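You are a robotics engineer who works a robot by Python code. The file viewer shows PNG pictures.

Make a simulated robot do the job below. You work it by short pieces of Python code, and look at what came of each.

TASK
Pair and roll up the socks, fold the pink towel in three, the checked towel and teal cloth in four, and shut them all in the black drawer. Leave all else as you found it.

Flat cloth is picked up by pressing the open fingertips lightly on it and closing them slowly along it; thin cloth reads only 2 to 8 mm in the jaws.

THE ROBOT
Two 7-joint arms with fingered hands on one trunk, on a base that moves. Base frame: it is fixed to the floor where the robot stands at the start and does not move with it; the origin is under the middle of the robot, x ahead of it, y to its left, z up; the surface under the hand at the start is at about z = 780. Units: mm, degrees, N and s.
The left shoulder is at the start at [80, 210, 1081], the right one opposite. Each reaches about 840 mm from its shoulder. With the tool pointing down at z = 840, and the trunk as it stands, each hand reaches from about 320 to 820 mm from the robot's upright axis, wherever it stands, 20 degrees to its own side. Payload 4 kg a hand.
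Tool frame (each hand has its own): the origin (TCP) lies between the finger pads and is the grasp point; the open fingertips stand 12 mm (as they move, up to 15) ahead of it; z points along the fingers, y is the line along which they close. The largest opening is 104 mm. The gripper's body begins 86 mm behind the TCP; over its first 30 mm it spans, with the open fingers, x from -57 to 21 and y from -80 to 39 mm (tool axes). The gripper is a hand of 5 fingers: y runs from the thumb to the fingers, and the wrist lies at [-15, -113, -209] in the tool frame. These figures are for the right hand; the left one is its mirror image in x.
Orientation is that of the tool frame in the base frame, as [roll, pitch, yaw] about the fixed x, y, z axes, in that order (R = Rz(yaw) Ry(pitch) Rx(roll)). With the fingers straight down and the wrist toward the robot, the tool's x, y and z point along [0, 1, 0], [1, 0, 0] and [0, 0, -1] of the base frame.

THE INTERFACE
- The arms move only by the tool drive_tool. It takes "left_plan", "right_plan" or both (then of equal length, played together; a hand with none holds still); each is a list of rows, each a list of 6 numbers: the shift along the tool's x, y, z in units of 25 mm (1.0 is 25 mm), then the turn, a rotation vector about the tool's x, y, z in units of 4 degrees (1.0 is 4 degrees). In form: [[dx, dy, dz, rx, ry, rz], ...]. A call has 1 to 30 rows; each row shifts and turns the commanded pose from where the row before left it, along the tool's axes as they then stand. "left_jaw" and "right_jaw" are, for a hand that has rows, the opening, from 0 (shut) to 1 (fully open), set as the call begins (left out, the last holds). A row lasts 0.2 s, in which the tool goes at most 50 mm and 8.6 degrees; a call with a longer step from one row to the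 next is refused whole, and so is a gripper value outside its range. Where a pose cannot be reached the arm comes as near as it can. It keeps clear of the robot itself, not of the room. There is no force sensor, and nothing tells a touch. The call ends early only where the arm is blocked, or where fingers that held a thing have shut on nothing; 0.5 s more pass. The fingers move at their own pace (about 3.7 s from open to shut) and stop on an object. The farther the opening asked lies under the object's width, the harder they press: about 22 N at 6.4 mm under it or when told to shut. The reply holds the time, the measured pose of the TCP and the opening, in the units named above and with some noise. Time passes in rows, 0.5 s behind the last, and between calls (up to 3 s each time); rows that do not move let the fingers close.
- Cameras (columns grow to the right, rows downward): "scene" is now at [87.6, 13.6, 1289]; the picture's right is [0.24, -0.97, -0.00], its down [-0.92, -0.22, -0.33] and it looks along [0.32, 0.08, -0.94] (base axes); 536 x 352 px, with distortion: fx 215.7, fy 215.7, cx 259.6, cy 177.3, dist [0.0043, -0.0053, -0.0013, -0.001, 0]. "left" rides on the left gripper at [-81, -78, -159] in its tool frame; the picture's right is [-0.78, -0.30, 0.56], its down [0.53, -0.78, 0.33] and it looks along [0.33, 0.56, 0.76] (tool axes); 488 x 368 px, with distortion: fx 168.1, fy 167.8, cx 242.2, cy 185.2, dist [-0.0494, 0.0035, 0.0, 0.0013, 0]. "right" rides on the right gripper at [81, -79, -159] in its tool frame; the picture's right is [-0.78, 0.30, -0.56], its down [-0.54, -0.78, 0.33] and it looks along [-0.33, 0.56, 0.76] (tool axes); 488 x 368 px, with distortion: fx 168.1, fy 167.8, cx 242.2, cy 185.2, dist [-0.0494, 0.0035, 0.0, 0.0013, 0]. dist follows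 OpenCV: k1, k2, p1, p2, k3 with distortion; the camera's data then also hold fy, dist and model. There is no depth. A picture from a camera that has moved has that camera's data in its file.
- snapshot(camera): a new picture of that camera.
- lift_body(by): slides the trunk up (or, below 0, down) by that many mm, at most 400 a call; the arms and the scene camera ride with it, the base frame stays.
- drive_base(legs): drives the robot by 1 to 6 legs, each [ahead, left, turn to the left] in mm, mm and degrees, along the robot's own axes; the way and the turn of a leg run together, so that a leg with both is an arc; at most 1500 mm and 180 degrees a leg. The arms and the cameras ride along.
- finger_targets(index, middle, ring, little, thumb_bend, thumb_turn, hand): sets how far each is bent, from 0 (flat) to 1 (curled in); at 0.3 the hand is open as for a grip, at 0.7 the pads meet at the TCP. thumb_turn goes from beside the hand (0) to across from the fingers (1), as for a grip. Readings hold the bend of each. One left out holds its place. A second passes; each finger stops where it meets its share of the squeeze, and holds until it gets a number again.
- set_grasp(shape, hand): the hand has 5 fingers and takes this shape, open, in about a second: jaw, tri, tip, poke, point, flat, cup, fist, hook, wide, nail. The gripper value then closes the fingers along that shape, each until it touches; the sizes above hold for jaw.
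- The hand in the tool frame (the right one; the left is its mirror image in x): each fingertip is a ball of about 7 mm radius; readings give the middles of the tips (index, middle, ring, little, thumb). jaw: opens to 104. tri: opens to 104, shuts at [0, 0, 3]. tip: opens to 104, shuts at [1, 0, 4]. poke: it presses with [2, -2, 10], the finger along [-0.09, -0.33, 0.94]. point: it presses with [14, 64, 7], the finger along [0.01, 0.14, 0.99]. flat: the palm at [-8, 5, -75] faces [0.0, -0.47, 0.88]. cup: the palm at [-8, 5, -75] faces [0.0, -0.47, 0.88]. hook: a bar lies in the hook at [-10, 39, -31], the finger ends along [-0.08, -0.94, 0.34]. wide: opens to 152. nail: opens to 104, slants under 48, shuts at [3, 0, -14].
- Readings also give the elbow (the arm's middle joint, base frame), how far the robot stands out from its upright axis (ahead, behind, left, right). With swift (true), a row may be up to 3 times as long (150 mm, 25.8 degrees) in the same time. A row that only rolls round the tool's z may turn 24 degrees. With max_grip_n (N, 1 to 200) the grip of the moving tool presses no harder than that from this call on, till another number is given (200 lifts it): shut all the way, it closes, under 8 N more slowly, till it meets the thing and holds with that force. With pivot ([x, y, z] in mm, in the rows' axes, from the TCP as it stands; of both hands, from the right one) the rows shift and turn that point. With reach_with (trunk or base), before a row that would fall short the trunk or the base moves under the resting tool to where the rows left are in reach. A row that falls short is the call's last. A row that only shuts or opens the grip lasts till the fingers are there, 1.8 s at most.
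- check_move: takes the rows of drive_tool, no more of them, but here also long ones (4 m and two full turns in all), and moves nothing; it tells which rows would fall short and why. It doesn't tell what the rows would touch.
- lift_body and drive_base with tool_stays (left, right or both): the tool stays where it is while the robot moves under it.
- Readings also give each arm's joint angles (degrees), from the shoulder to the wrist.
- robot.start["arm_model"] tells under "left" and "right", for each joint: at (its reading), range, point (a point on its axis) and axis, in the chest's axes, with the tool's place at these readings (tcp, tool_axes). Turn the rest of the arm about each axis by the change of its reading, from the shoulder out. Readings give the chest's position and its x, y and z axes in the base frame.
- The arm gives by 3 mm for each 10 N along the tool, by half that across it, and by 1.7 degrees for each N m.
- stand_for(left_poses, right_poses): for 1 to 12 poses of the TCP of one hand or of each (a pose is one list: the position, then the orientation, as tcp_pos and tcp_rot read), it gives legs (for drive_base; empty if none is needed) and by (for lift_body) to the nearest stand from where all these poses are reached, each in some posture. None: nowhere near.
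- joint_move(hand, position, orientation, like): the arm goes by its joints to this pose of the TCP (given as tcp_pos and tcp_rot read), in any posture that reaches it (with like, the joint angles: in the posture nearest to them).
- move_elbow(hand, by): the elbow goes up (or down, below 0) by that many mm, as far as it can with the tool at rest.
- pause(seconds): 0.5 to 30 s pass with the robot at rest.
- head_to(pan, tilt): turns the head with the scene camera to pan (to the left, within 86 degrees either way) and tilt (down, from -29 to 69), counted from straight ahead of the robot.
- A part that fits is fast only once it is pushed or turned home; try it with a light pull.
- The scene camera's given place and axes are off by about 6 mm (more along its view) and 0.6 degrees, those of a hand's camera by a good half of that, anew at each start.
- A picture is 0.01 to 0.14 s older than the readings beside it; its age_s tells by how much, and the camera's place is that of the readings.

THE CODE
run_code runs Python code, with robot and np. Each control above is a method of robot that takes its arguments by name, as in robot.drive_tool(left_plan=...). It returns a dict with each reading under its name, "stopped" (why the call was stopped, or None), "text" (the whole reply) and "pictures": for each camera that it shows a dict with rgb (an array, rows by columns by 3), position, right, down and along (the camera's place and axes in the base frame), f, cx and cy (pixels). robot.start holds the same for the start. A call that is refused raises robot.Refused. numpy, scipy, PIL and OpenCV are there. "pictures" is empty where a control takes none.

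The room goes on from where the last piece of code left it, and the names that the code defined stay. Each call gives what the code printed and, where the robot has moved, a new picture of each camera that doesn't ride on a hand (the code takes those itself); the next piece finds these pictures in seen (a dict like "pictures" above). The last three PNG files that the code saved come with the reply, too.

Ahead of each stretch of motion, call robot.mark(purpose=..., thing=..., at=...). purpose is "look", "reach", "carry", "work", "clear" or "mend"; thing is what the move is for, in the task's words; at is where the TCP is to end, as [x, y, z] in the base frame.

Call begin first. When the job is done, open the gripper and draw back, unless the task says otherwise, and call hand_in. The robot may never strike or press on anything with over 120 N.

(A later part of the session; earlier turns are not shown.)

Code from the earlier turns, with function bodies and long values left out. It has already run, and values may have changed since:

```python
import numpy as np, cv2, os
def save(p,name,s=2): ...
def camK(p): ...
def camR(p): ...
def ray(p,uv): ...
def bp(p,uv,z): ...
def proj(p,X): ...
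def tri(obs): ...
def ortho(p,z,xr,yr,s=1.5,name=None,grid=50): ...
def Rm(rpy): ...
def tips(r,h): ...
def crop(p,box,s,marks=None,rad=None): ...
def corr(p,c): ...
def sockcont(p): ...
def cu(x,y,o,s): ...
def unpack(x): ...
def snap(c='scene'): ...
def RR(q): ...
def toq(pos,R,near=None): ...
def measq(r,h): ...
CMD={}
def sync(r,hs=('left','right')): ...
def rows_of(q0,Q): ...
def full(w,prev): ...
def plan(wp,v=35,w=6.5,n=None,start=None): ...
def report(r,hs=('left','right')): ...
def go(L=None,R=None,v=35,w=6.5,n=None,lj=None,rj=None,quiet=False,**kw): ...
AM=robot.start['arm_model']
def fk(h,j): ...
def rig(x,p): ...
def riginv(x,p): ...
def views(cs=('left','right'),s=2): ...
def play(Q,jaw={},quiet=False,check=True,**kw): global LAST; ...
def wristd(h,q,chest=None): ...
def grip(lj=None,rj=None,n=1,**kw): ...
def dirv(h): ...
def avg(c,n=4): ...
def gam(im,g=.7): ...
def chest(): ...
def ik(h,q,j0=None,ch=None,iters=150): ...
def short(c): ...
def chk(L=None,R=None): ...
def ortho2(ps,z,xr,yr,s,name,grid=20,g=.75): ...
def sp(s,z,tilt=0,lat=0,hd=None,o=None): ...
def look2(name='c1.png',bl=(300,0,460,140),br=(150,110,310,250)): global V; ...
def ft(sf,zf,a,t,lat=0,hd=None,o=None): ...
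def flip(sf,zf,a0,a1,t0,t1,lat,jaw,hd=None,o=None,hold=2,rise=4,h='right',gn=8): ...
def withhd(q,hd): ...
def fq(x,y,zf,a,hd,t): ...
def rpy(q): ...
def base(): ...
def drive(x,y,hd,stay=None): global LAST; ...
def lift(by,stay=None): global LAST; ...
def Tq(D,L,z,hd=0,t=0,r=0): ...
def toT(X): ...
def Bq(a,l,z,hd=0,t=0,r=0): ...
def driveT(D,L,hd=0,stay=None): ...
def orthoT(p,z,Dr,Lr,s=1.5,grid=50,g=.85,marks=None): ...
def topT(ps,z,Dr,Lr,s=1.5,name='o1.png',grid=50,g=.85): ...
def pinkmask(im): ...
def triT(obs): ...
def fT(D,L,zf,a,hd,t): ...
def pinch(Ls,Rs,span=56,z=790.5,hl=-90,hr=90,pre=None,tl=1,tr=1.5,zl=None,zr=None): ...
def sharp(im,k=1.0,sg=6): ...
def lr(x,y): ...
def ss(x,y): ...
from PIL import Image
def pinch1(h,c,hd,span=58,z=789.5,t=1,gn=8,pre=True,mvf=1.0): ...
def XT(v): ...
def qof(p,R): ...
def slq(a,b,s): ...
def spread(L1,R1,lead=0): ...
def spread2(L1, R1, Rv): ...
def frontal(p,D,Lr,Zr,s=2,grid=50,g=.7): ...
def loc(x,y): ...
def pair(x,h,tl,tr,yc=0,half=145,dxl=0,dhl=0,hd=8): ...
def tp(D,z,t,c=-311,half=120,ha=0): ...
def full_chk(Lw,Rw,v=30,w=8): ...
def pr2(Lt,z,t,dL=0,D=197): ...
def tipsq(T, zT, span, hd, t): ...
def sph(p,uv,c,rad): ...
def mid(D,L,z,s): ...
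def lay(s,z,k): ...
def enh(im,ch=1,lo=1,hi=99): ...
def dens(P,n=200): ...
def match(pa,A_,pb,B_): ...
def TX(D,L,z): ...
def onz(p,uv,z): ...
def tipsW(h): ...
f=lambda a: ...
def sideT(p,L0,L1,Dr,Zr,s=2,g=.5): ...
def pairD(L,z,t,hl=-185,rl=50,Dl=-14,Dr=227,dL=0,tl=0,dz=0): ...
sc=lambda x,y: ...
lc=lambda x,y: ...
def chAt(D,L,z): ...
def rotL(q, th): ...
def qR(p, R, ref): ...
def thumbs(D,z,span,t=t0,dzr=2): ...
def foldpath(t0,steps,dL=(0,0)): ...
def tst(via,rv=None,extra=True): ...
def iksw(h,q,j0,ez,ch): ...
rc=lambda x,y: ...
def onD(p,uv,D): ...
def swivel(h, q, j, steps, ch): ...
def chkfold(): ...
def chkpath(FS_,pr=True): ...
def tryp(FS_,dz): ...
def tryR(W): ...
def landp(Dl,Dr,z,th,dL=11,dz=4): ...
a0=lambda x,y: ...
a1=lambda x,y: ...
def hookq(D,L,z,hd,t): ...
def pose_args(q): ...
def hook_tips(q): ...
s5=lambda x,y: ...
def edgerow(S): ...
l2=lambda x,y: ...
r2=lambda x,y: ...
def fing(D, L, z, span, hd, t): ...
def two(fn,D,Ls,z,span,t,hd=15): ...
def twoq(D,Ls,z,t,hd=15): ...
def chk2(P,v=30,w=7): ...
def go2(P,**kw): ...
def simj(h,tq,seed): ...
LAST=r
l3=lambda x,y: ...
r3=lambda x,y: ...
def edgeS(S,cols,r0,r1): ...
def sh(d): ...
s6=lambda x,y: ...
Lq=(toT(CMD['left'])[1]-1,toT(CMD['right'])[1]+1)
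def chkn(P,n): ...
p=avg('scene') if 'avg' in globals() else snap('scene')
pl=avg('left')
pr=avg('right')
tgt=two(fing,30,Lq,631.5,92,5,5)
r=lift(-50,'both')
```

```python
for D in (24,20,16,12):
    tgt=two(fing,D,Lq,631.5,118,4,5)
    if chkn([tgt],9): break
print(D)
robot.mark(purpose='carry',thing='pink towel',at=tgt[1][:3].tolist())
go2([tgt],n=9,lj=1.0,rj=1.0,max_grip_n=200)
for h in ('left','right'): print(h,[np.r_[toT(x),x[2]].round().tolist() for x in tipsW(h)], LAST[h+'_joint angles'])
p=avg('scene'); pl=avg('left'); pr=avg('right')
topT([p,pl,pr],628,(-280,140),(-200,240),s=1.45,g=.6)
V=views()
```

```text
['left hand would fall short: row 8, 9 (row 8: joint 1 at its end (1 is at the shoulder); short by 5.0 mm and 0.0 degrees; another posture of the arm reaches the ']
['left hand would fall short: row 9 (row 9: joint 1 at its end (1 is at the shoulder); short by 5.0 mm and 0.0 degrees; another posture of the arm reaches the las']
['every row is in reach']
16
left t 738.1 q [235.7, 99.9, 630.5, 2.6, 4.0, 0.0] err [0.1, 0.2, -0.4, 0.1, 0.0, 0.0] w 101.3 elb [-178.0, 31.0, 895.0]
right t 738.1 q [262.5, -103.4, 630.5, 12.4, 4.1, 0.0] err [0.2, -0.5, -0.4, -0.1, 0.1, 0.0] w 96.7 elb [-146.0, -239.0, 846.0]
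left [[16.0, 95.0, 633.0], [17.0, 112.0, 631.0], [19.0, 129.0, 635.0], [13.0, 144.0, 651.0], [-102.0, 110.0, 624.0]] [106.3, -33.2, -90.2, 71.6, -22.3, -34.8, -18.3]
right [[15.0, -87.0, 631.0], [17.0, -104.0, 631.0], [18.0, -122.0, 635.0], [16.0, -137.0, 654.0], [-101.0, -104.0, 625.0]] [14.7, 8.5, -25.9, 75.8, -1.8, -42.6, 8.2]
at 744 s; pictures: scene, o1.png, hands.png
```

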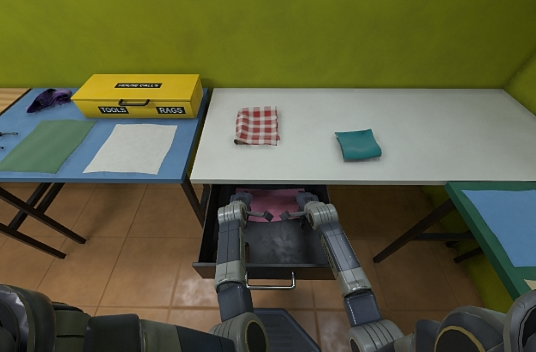

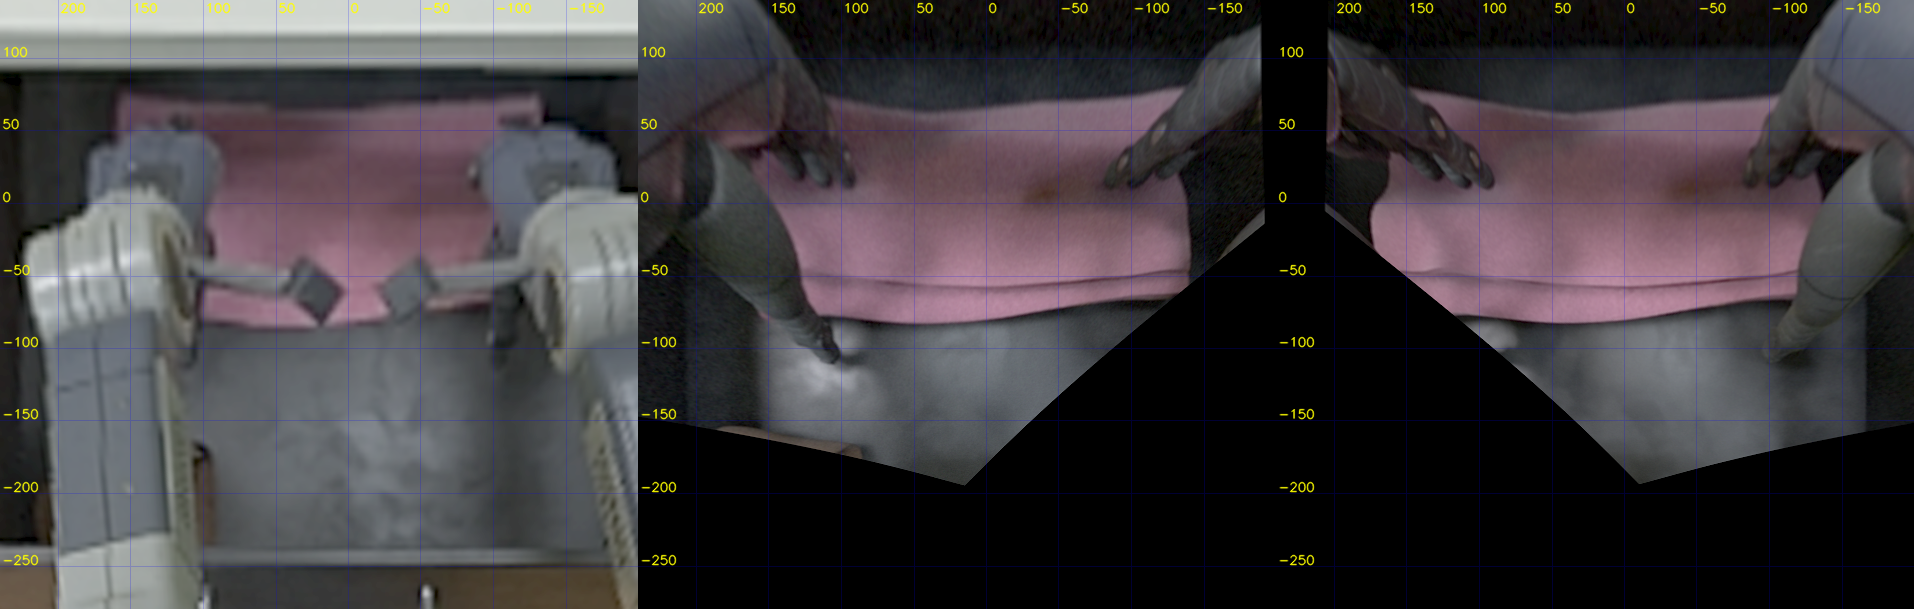

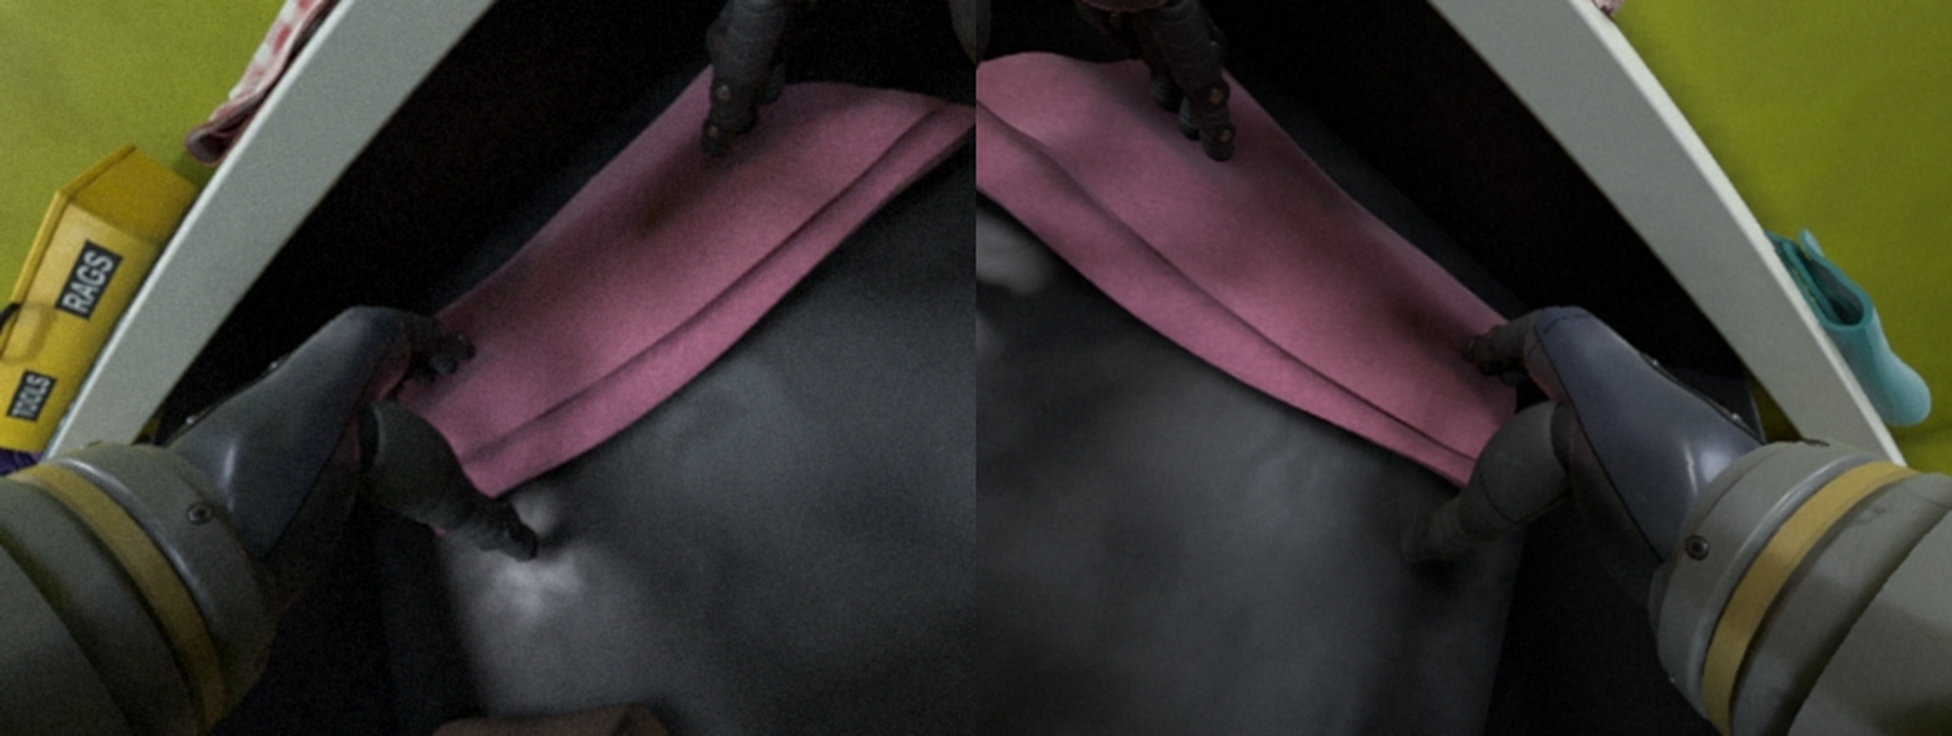

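```python
report(LAST); print(CMD)
p=avg('scene')
topT([p],790,(-20,430),(-450,260),s=2.4,g=.9)
```

```text
left t 738.1 q [235.7, 99.9, 630.5, 2.6, 4.0, 0.0] err [0.1, 0.2, -0.4, 0.1, 0.0, 0.0] w 101.3 elb [-178.0, 31.0, 895.0]
right t 738.1 q [262.5, -103.4, 630.5, 12.4, 4.1, 0.0] err [0.2, -0.5, -0.4, -0.1, 0.1, 0.0] w 96.7 elb [-146.0, -239.0, 846.0]
{'left': array([ 2.35631844e+02,  9.96764440e+01,  6.30875842e+02,  2.50000000e+00,
        4.00000000e+00, -1.38777878e-17]), 'right': array([ 262.30649512, -102.93764489,  630.87584223,   12.5       ,
          4.        ,    0.        ])}
at 747 s; pictures: o1.png
```

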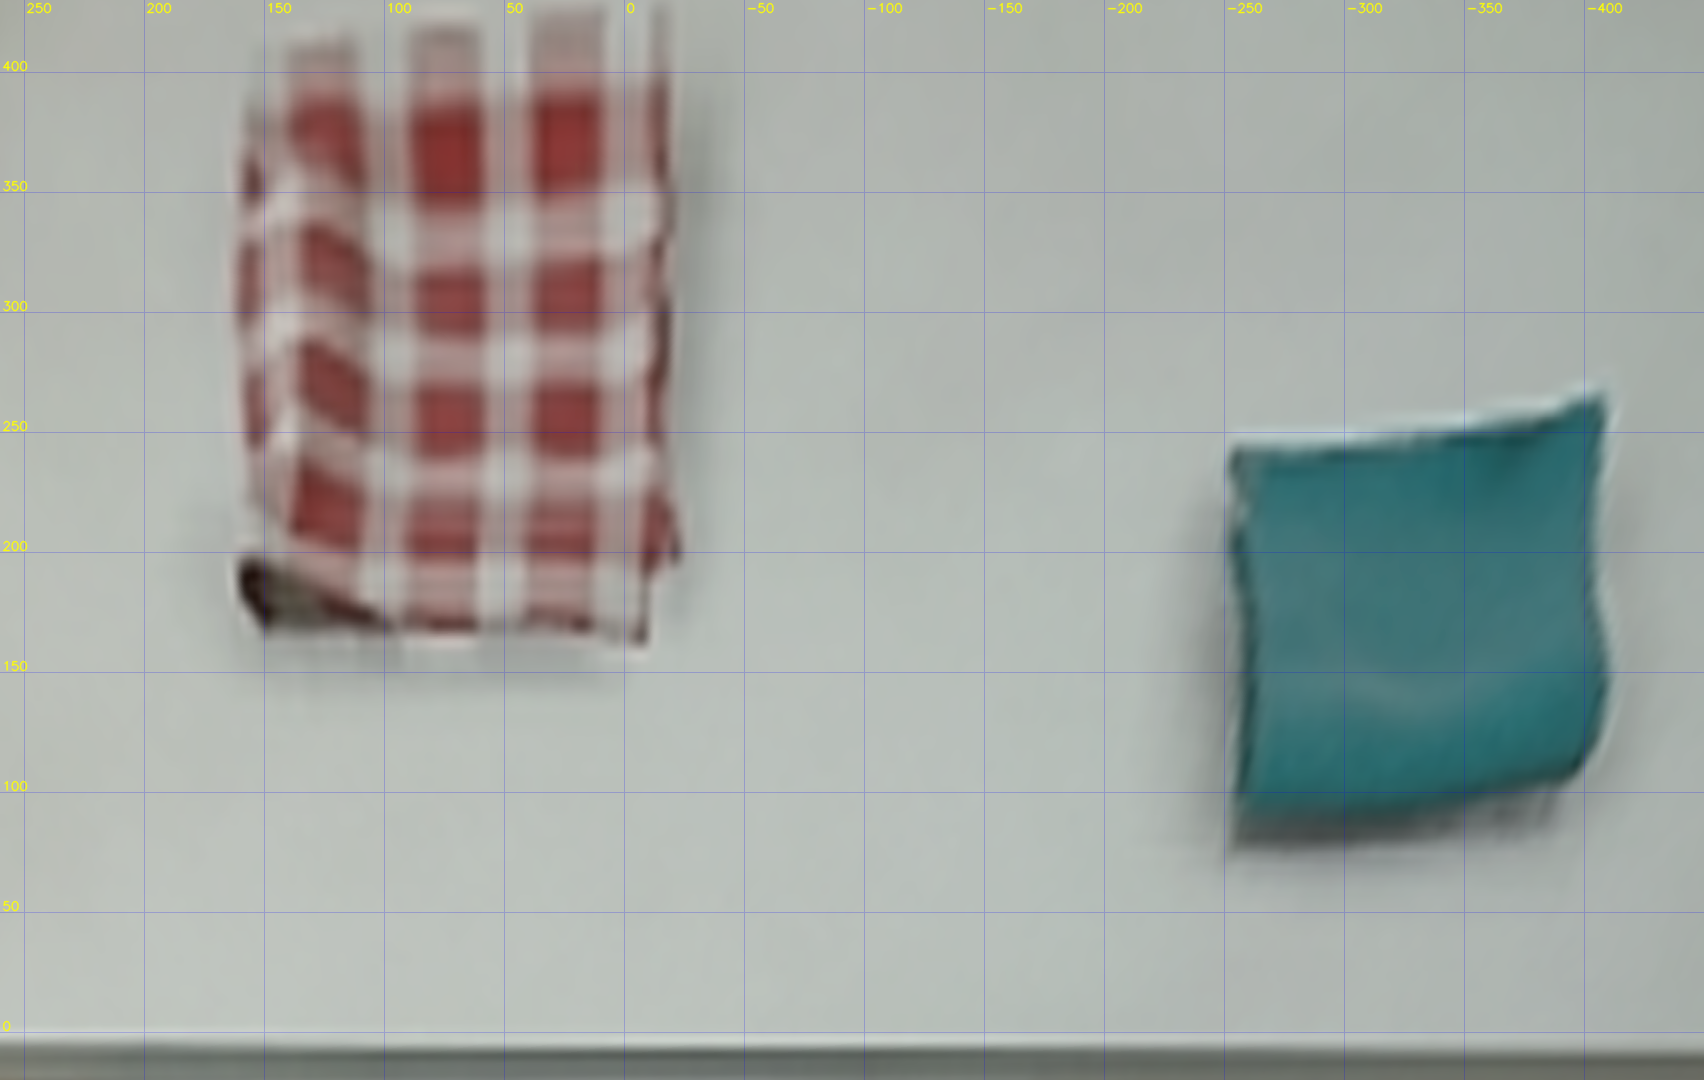

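```python
Pw=[(Tq(-46,110,655,-5,4),Tq(-46,-98,655,5,4)),(Tq(-92,110,692,-5,7),Tq(-92,-95,692,5,7)),(Tq(-100,112,775,-8,14),Tq(-100,-92,775,8,14)),(Tq(-85,115,870,-10,22),Tq(-95,-90,850,12,25))]
print(chk2(Pw,35,7))
ch=chest()
for q in [fing(215,75,797,90,-8,25),fing(215,75,797,90,-8,18)]:
    j,e,pts=ik('left',q,j0=[7,7,-27,95,-5,-37,10]); print(j.round(),e)
```

```text
8 ['every row is in reach']
True
[ -5.  45. -27.  44. -10. -28.  33.] 0.021022795265532267
[ -5.  50. -27.  42.  -0. -36.  26.] 0.01996561343394397
at 749 s; pictures: scene
```

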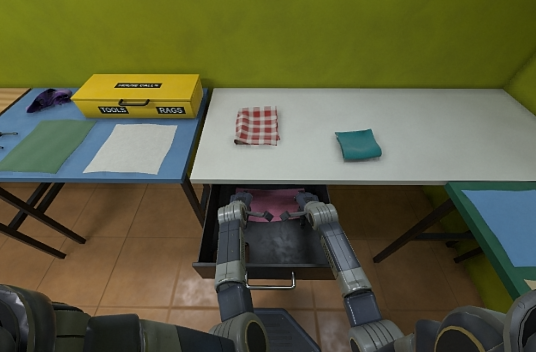

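```python
robot.mark(purpose='clear',thing='pink towel',at=Pw[-1][1][:3].tolist())
go2(Pw,v=[16,28,35,35],w=7)
print(LAST['left_joint angles'],LAST['right_joint angles'])
ch=chest()
tq=Tq(110,85,870,-8,22)
simj('left',tq,[0,30,-27,70,-5,-37,20])
p=avg('scene'); pl=avg('left'); pr=avg('right')
topT([p,pl,pr],628,(-280,140),(-200,240),s=1.45,g=.6)
V=views()
```

```text
left t 753.0 q [193.9, 103.0, 868.3, -2.5, 22.1, 0.2] err [1.2, 0.1, -1.7, 0.0, 0.1, 0.2] w 101.3 elb [-245.0, 35.0, 888.0]
right t 753.0 q [210.1, -101.1, 848.6, 19.6, 24.9, -0.1] err [0.5, 0.5, -1.4, 0.1, -0.1, -0.1] w 97.0 elb [-228.0, -226.0, 850.0]
[82.7, -30.6, -87.8, 118.3, -13.5, -57.0, -21.7] [16.1, -7.2, -20.4, 121.0, 7.3, -52.9, -10.6]
left [ 83. -31. -88. 118. -14. -57. -22.] -> [ -1.  40. -26.  74.  -4. -54.  23.] 0.0 elbow [-311.  260.  904.] dev 168
    [[-102.0, 113.0, 814.0], [-110.0, 142.0, 738.0], [-72.0, 180.0, 715.0], [3.0, 185.0, 747.0], [81.0, 133.0, 821.0]]
at 759 s; pictures: scene, o1.png, hands.png
```

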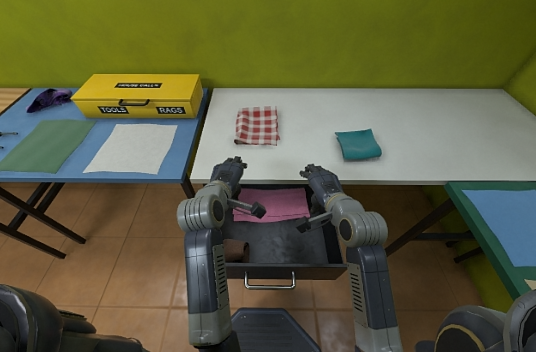

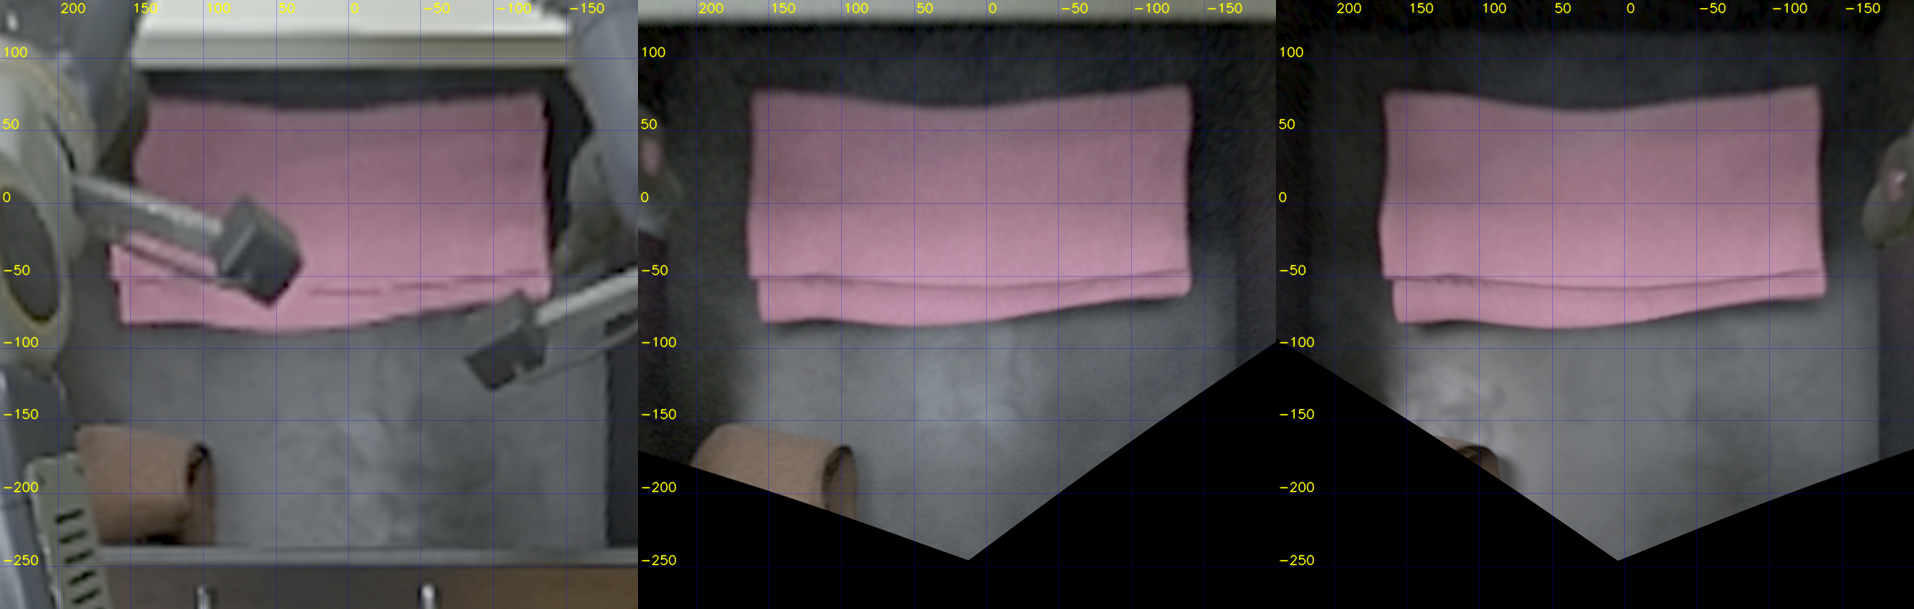

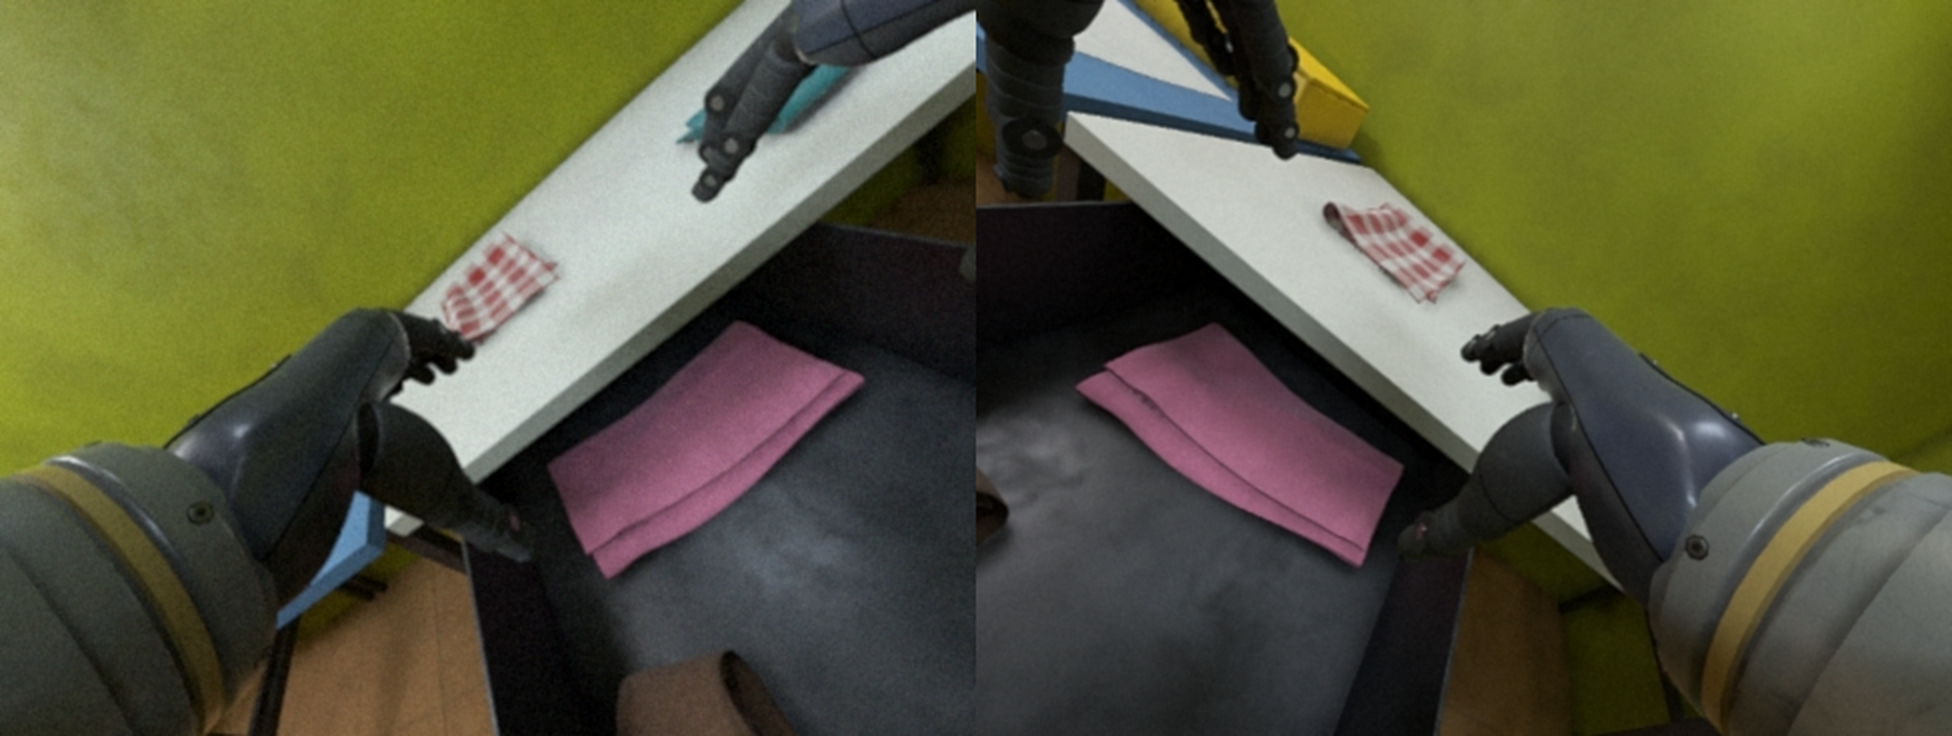

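```python
robot.mark(purpose='reach',thing='checked towel',at=fing(215,75,797,90,-8,20)[:3].tolist())
r=robot.move_elbow(hand='left',by=-60.0); LAST=r; report(r); print(r['left_joint angles'])
```

```text
left t 760.6 q [193.7, 103.1, 868.2, -2.5, 22.1, 0.1] err [1.0, 0.2, -1.8, -0.0, 0.1, 0.1] w 101.3 elb [-241.0, 119.0, 853.0]
right t 760.6 q [210.0, -100.9, 848.6, 19.6, 24.9, -0.1] err [0.4, 0.7, -1.4, 0.1, -0.1, -0.1] w 97.0 elb [-228.0, -226.0, 850.0]
[86.0, -14.0, -100.9, 118.3, -13.3, -60.9, -2.8]
at 761 s; pictures: scene
```

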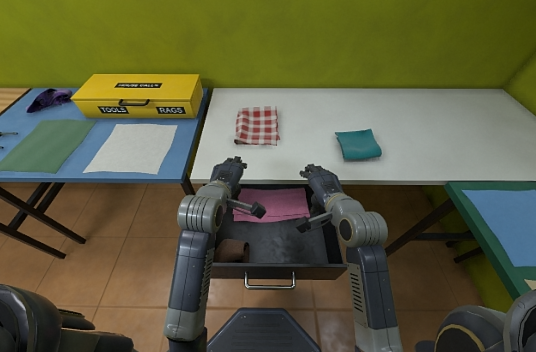

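```python
ch=chest()
for tq,seed in [(Tq(110,85,880,-8,22),[0,30,-27,70,-5,-37,20]),(Tq(40,95,890,-8,22),[10,15,-35,90,-5,-50,20]),(Tq(-20,105,890,-8,22),[10,5,-35,100,-5,-55,15]),(Tq(40,95,890,-8,22),[30,15,-60,90,-5,-50,20])]:
    simj('left',tq,seed)
```

```text
left [  86.  -14. -101.  118.  -13.  -61.   -3.] -> [ -1.  41. -26.  74.  -3. -55.  23.] 0.0 elbow [-308.  260.  906.] dev 146
    [[-94.0, 123.0, 822.0], [-86.0, 157.0, 760.0], [-43.0, 188.0, 748.0], [24.0, 184.0, 780.0], [88.0, 130.0, 842.0]]
left [  86.  -14. -101.  118.  -13.  -61.   -3.] -> [  7.  32. -35.  93.  -4. -64.  25.] 0.0 elbow [-347.  283.  882.] dev 101
    [[-95.0, 121.0, 835.0], [-96.0, 142.0, 790.0], [-71.0, 162.0, 782.0], [-26.0, 159.0, 806.0], [21.0, 125.0, 857.0]]
left [  86.  -14. -101.  118.  -13.  -61.   -3.] -> [  8.  21. -35. 107.  -8. -69.  22.] 0.0 elbow [-399.  279.  860.] dev 71
    [[-96.0, 120.0, 844.0], [-103.0, 135.0, 813.0], [-91.0, 149.0, 808.0], [-64.0, 147.0, 827.0], [-33.0, 125.0, 866.0]]
left [  86.  -14. -101.  118.  -13.  -61.   -3.] -> [ 21.  40. -58.  93.   1. -65.  38.] 0.0 elbow [-321.  337.  911.] dev 96
    [[-95.0, 116.0, 837.0], [-98.0, 131.0, 792.0], [-75.0, 148.0, 780.0], [-32.0, 148.0, 801.0], [18.0, 121.0, 853.0]]
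at 761 s; pictures: none, as the robot has not moved
```

```python
tq=Tq(-25,105,905,-8,22); j1=simj('left',tq,[10,5,-35,100,-5,-55,15])
try:
    r=robot.joint_move(hand='left',like=[float(x) for x in j1],**pose_args(tq)); LAST=r; CMD['left']=tq.copy(); report(r); print(r['left_joint angles'])
except robot.Refused as e: print('refused',e)
pl=avg('left'); p=avg('scene'); pr=avg('right')
topT([p,pl,pr],790,(120,430),(-70,210),s=2.2,g=.9)
```

```text
left [  86.  -14. -101.  118.  -13.  -61.   -3.] -> [  8.  23. -35. 109.  -8. -72.  22.] 0.0 elbow [-391.  280.  863.] dev 68
    [[-97.0, 120.0, 845.0], [-105.0, 138.0, 815.0], [-93.0, 151.0, 814.0], [-66.0, 149.0, 836.0], [-37.0, 125.0, 879.0]]
left t 765.8 q [253.4, 100.7, 904.3, -0.5, 21.8, 0.2] err [-0.1, -0.1, -0.7, 0.0, -0.2, 0.2] w 101.3 elb [-133.0, 224.0, 862.0]
right t 765.8 q [210.0, -100.8, 848.6, 19.6, 24.9, -0.2] err [0.4, 0.8, -1.4, 0.1, -0.1, -0.2] w 97.0 elb [-229.0, -226.0, 851.0]
[6.7, 22.2, -33.7, 109.1, -8.5, -72.4, 21.8]
at 771 s; pictures: scene, o1.png
```

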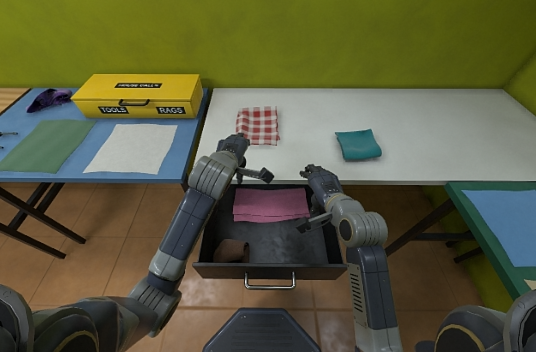

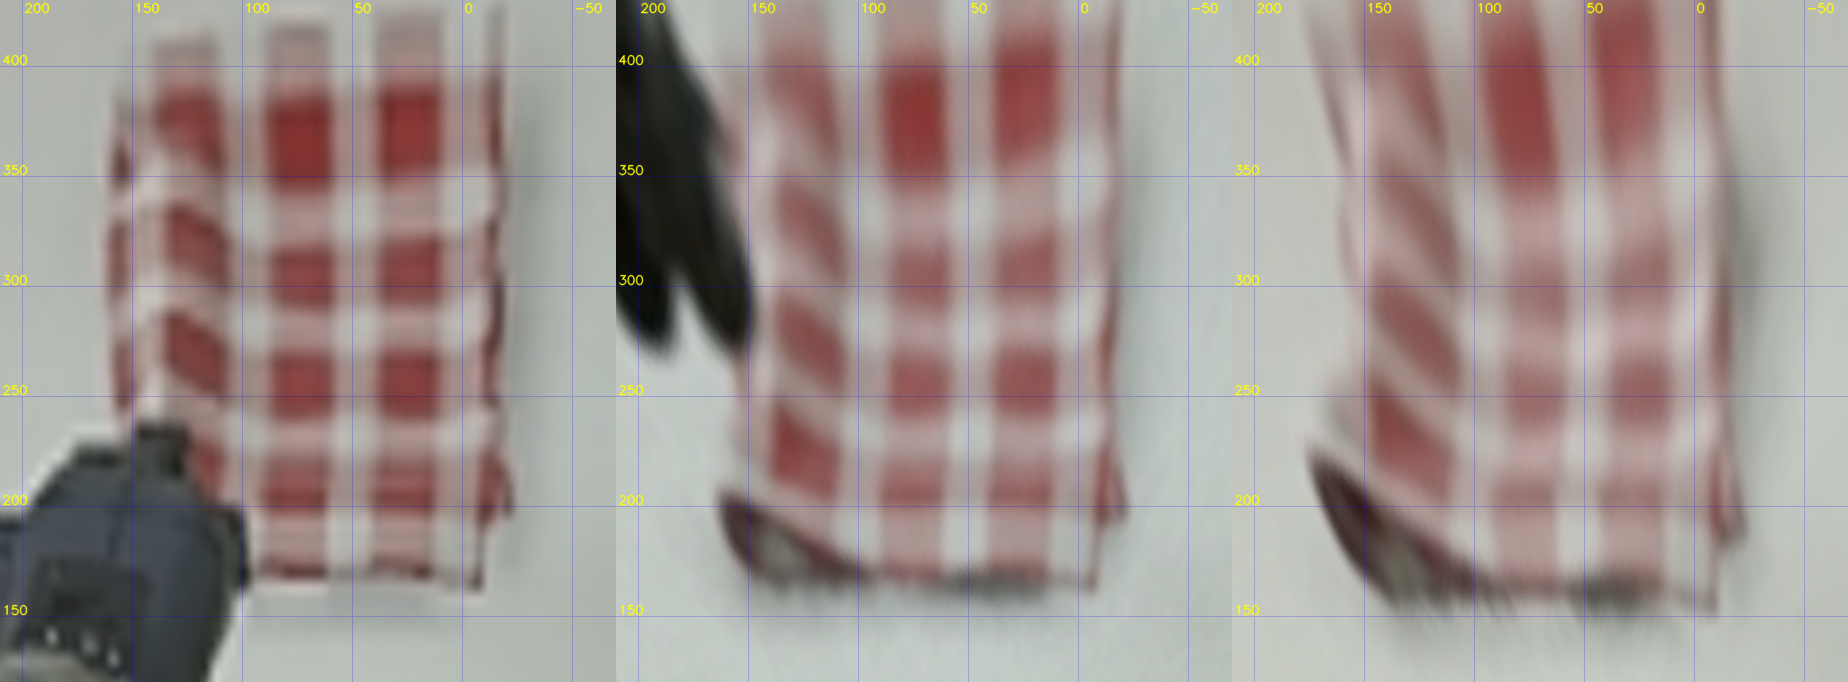

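```python
r=robot.finger_targets(thumb_turn=0.0,thumb_bend=0.15,hand='left'); LAST=r
print(r['left_fingertips'],r['left_bend'])
V=views()
```

```text
[[-6.2, 59.5, 1.9], [10.5, 58.7, 4.1], [28.1, 59.9, -0.4], [42.1, 54.0, -16.6], [-44.3, -67.8, -8.7]] [0.31, 0.3, 0.3, 0.33, 0.33, 0.69]
at 775 s; pictures: scene, hands.png
```

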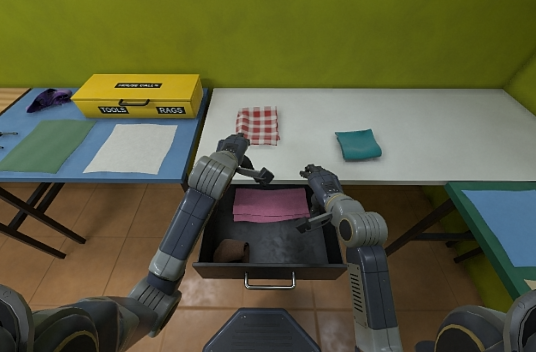

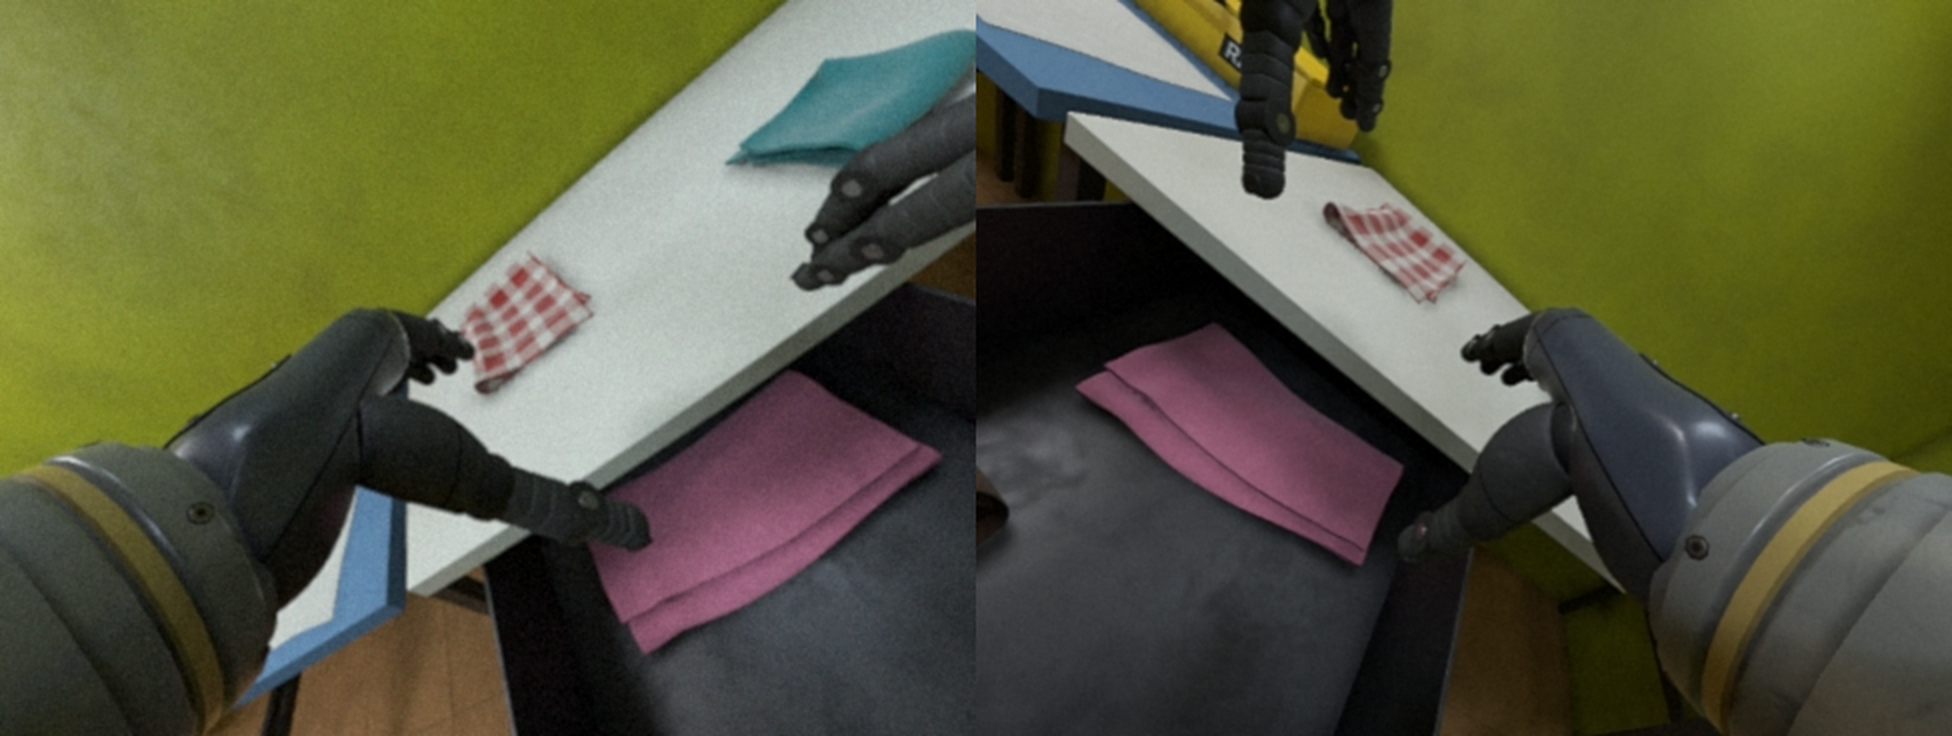

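```python
hov=fing(218,66,868,118,-6,16)
robot.mark(purpose='reach',thing='checked towel',at=fing(222,66,796,118,-6,16)[:3].tolist())
go(L=[hov],v=24)
print(LAST['left_fingertips'],LAST['left_bend'],LAST['left_joint angles'])
print([np.r_[toT(x),x[2]].round().tolist() for x in tipsW('left')])
pl=avg('left'); pr=avg('right')
topT([pl,pr],790,(120,430),(-70,210),s=2.6,g=.9)
V=views()
```

```text
left t 778.0 q [442.0, 92.3, 854.7, 1.2, 16.0, 0.1] err [0.1, -0.1, -0.4, -0.3, -0.0, 0.1] w 152.1 elb [1.0, 208.0, 949.0]
[[-6.2, 59.5, 1.9], [10.5, 58.7, 4.1], [28.1, 59.9, -0.4], [44.2, 56.7, -19.3], [-108.0, -39.0, -85.9]] [0.31, 0.3, 0.3, 0.3, 0.19, 0.01] [-4.9, 52.6, -27.7, 52.9, 0.7, -52.0, 26.4]
[[217.0, 59.0, 869.0], [219.0, 76.0, 867.0], [221.0, 94.0, 872.0], [214.0, 110.0, 889.0], [88.0, -29.0, 926.0]]
at 782 s; pictures: scene, o1.png, hands.png
```

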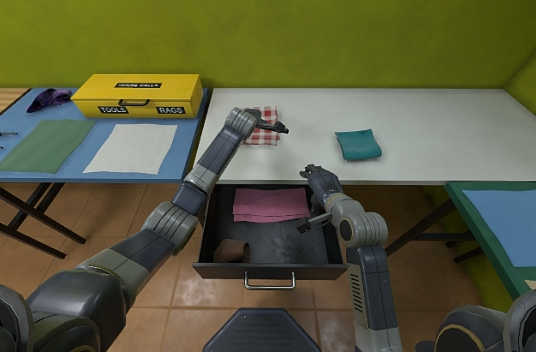

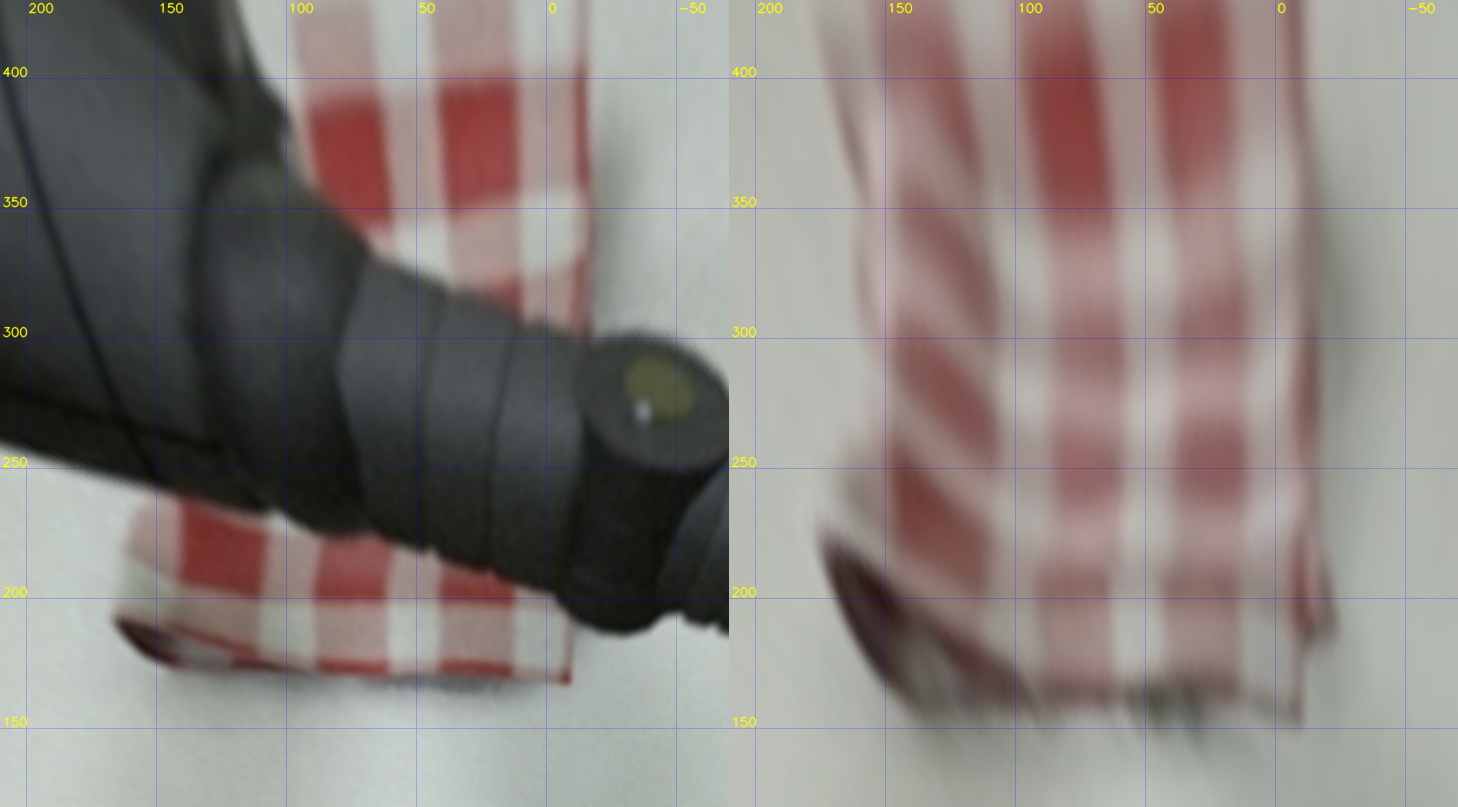

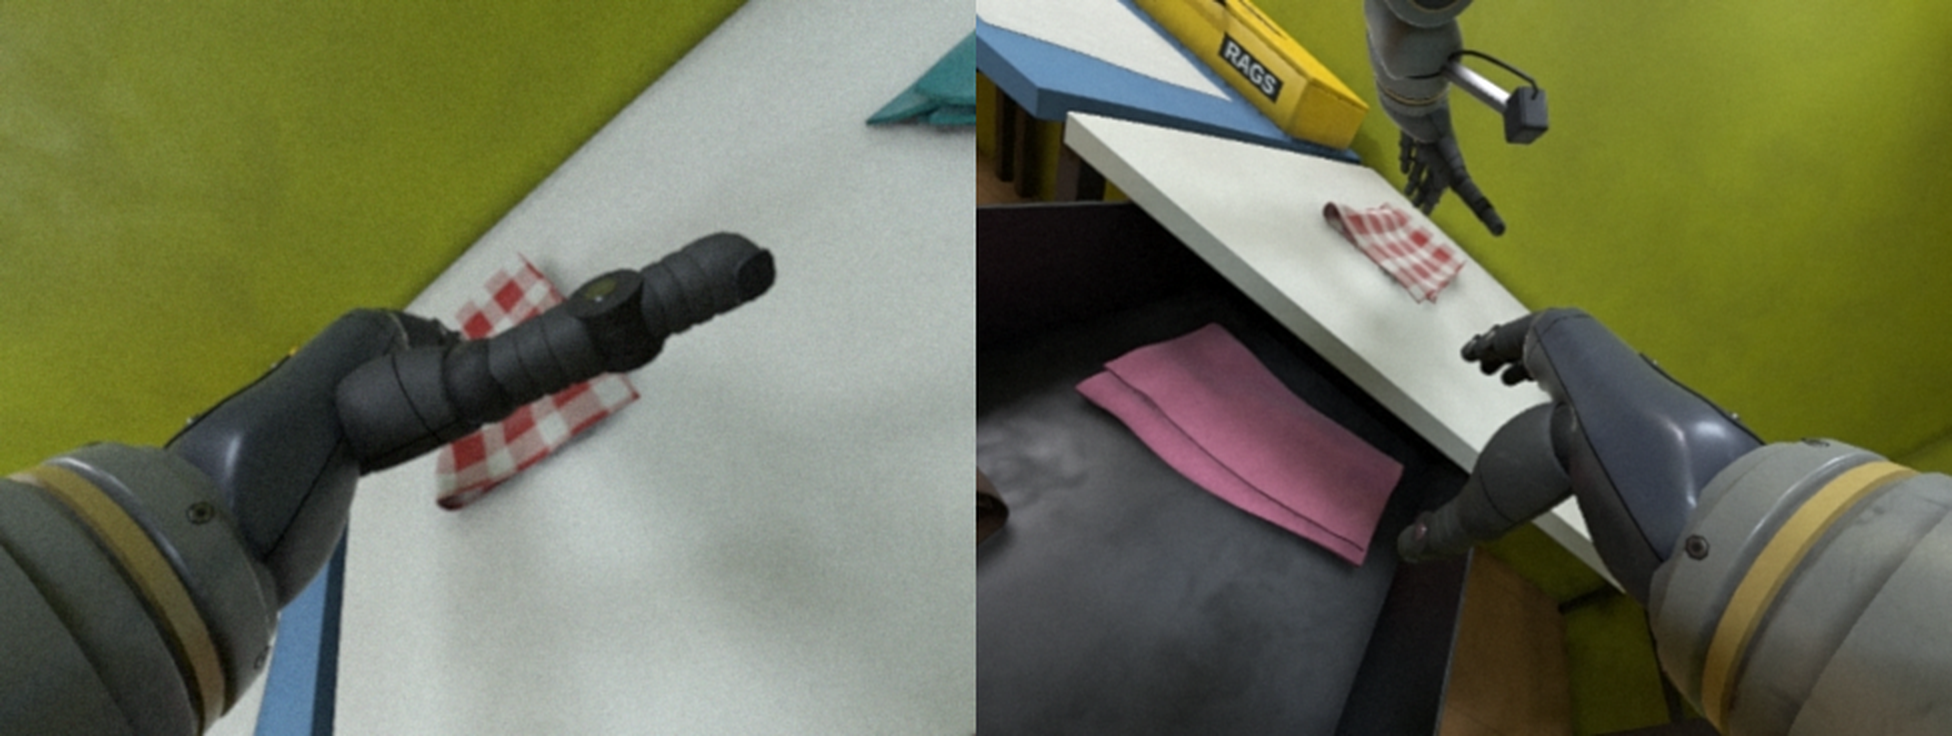

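```python
def ncc(a,b):
    a=a.astype(float); b=b.astype(float); a=a-a.mean((0,1)); b=b-b.mean((0,1)); return (a*b).sum()/np.sqrt((a*a).sum()*(b*b).sum())
def red(im): im=im.astype(float); return cv2.GaussianBlur((im[...,0]-im[...,1])/(im.sum(2)+1),(0,0),3)[...,None]
for z in range(781,798,2):
    a=orthoT(pl,z,(165,208),(0,100),2,0); b=orthoT(pr,z,(165,208),(0,100),2,0); c=orthoT(p,z,(165,208),(0,95),2,0); a2=orthoT(pl,z,(165,208),(0,95),2,0)
    print(z,round(ncc(red(a),red(b)),3),round(ncc(red(a2),red(c)),3))
Image.fromarray(cv2.resize(gam(pr['rgb'][90:160,165:255],.8),(1260,980),interpolation=cv2.INTER_CUBIC)).save('c.png')
```

```text
781 0.449 0.868
783 0.567 0.913
785 0.668 0.939
787 0.733 0.947
789 0.759 0.943
791 0.774 0.932
793 0.709 0.916
795 0.556 0.897
797 0.386 0.857
at 782 s; pictures: c.png
```

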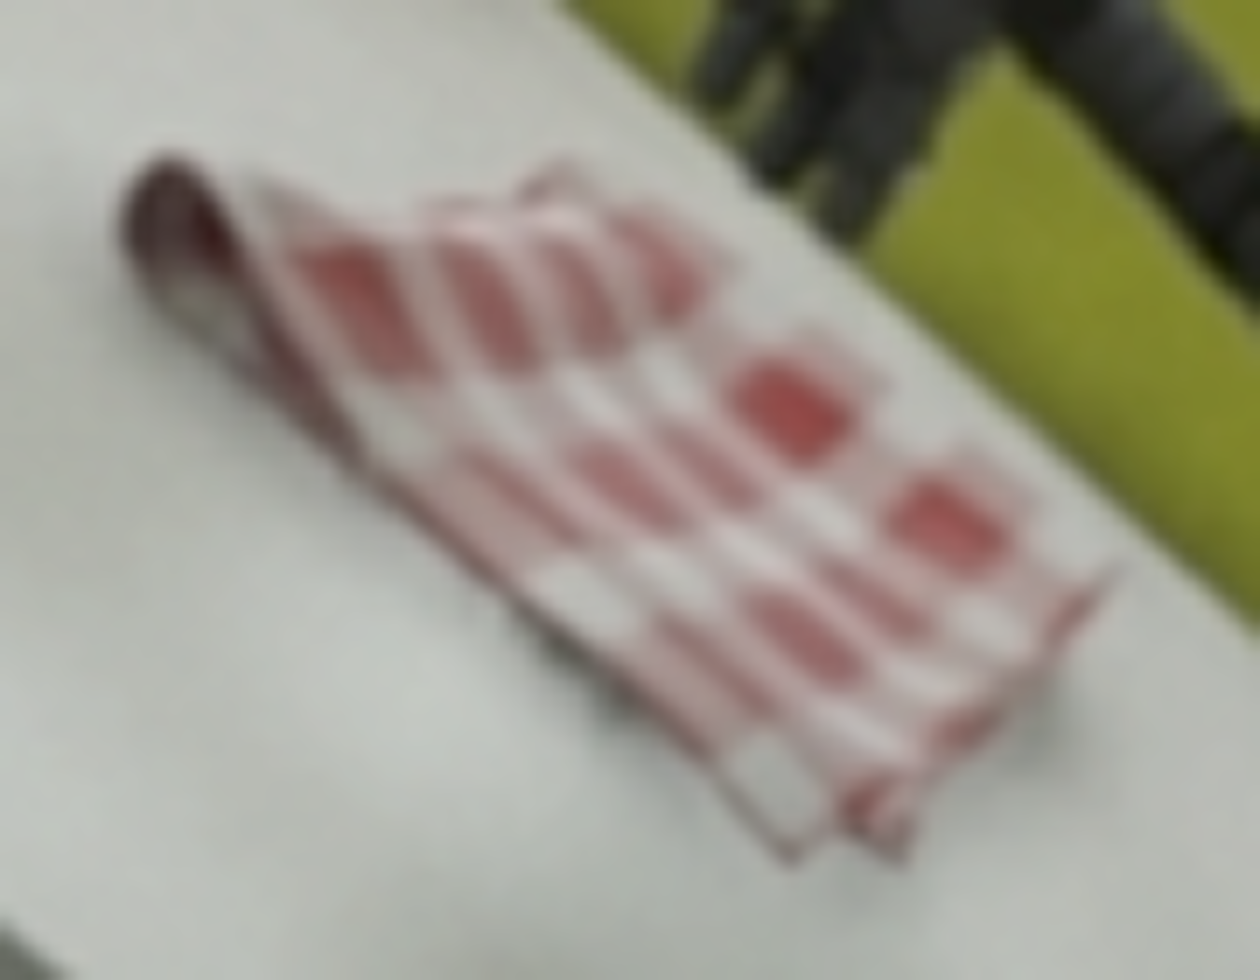

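```python
robot.mark(purpose='carry',thing='checked towel',at=fing(13,64,794.5,118,-6,16)[:3].tolist())
go(L=[fing(226,64,812,118,-6,16),fing(226,64,794.3,118,-6,16),fing(210,64,794.3,118,-6,16),fing(165,64,794.3,118,-6,16)],v=[22,8,7,11])
print(LAST['left_fingertips'],LAST['left_bend'])
print([np.r_[toT(x),x[2]].round(1).tolist() for x in tipsW('left')])
pl=avg('left'); pr=avg('right'); p=avg('scene')
topT([p,pl,pr],789,(60,400),(-70,210),s=2.2,g=.9)
V=views()
```

```text
left t 786.0 q [389.4, 83.8, 780.7, 1.2, 16.0, 0.1] err [-0.2, 0.3, -0.7, -0.3, -0.0, 0.1] w 152.1 elb [-52.0, 213.0, 902.0]
[[-6.2, 59.5, 1.9], [10.5, 58.7, 4.1], [28.1, 59.9, -0.4], [44.2, 56.7, -19.3], [-108.6, -40.8, -86.0]] [0.31, 0.3, 0.3, 0.3, 0.17, 0.02]
[[164.2, 57.8, 795.3], [165.9, 74.5, 793.0], [167.7, 92.0, 797.6], [161.2, 108.8, 815.0], [33.0, -30.8, 851.9]]
at 792 s; pictures: scene, o1.png, hands.png
```

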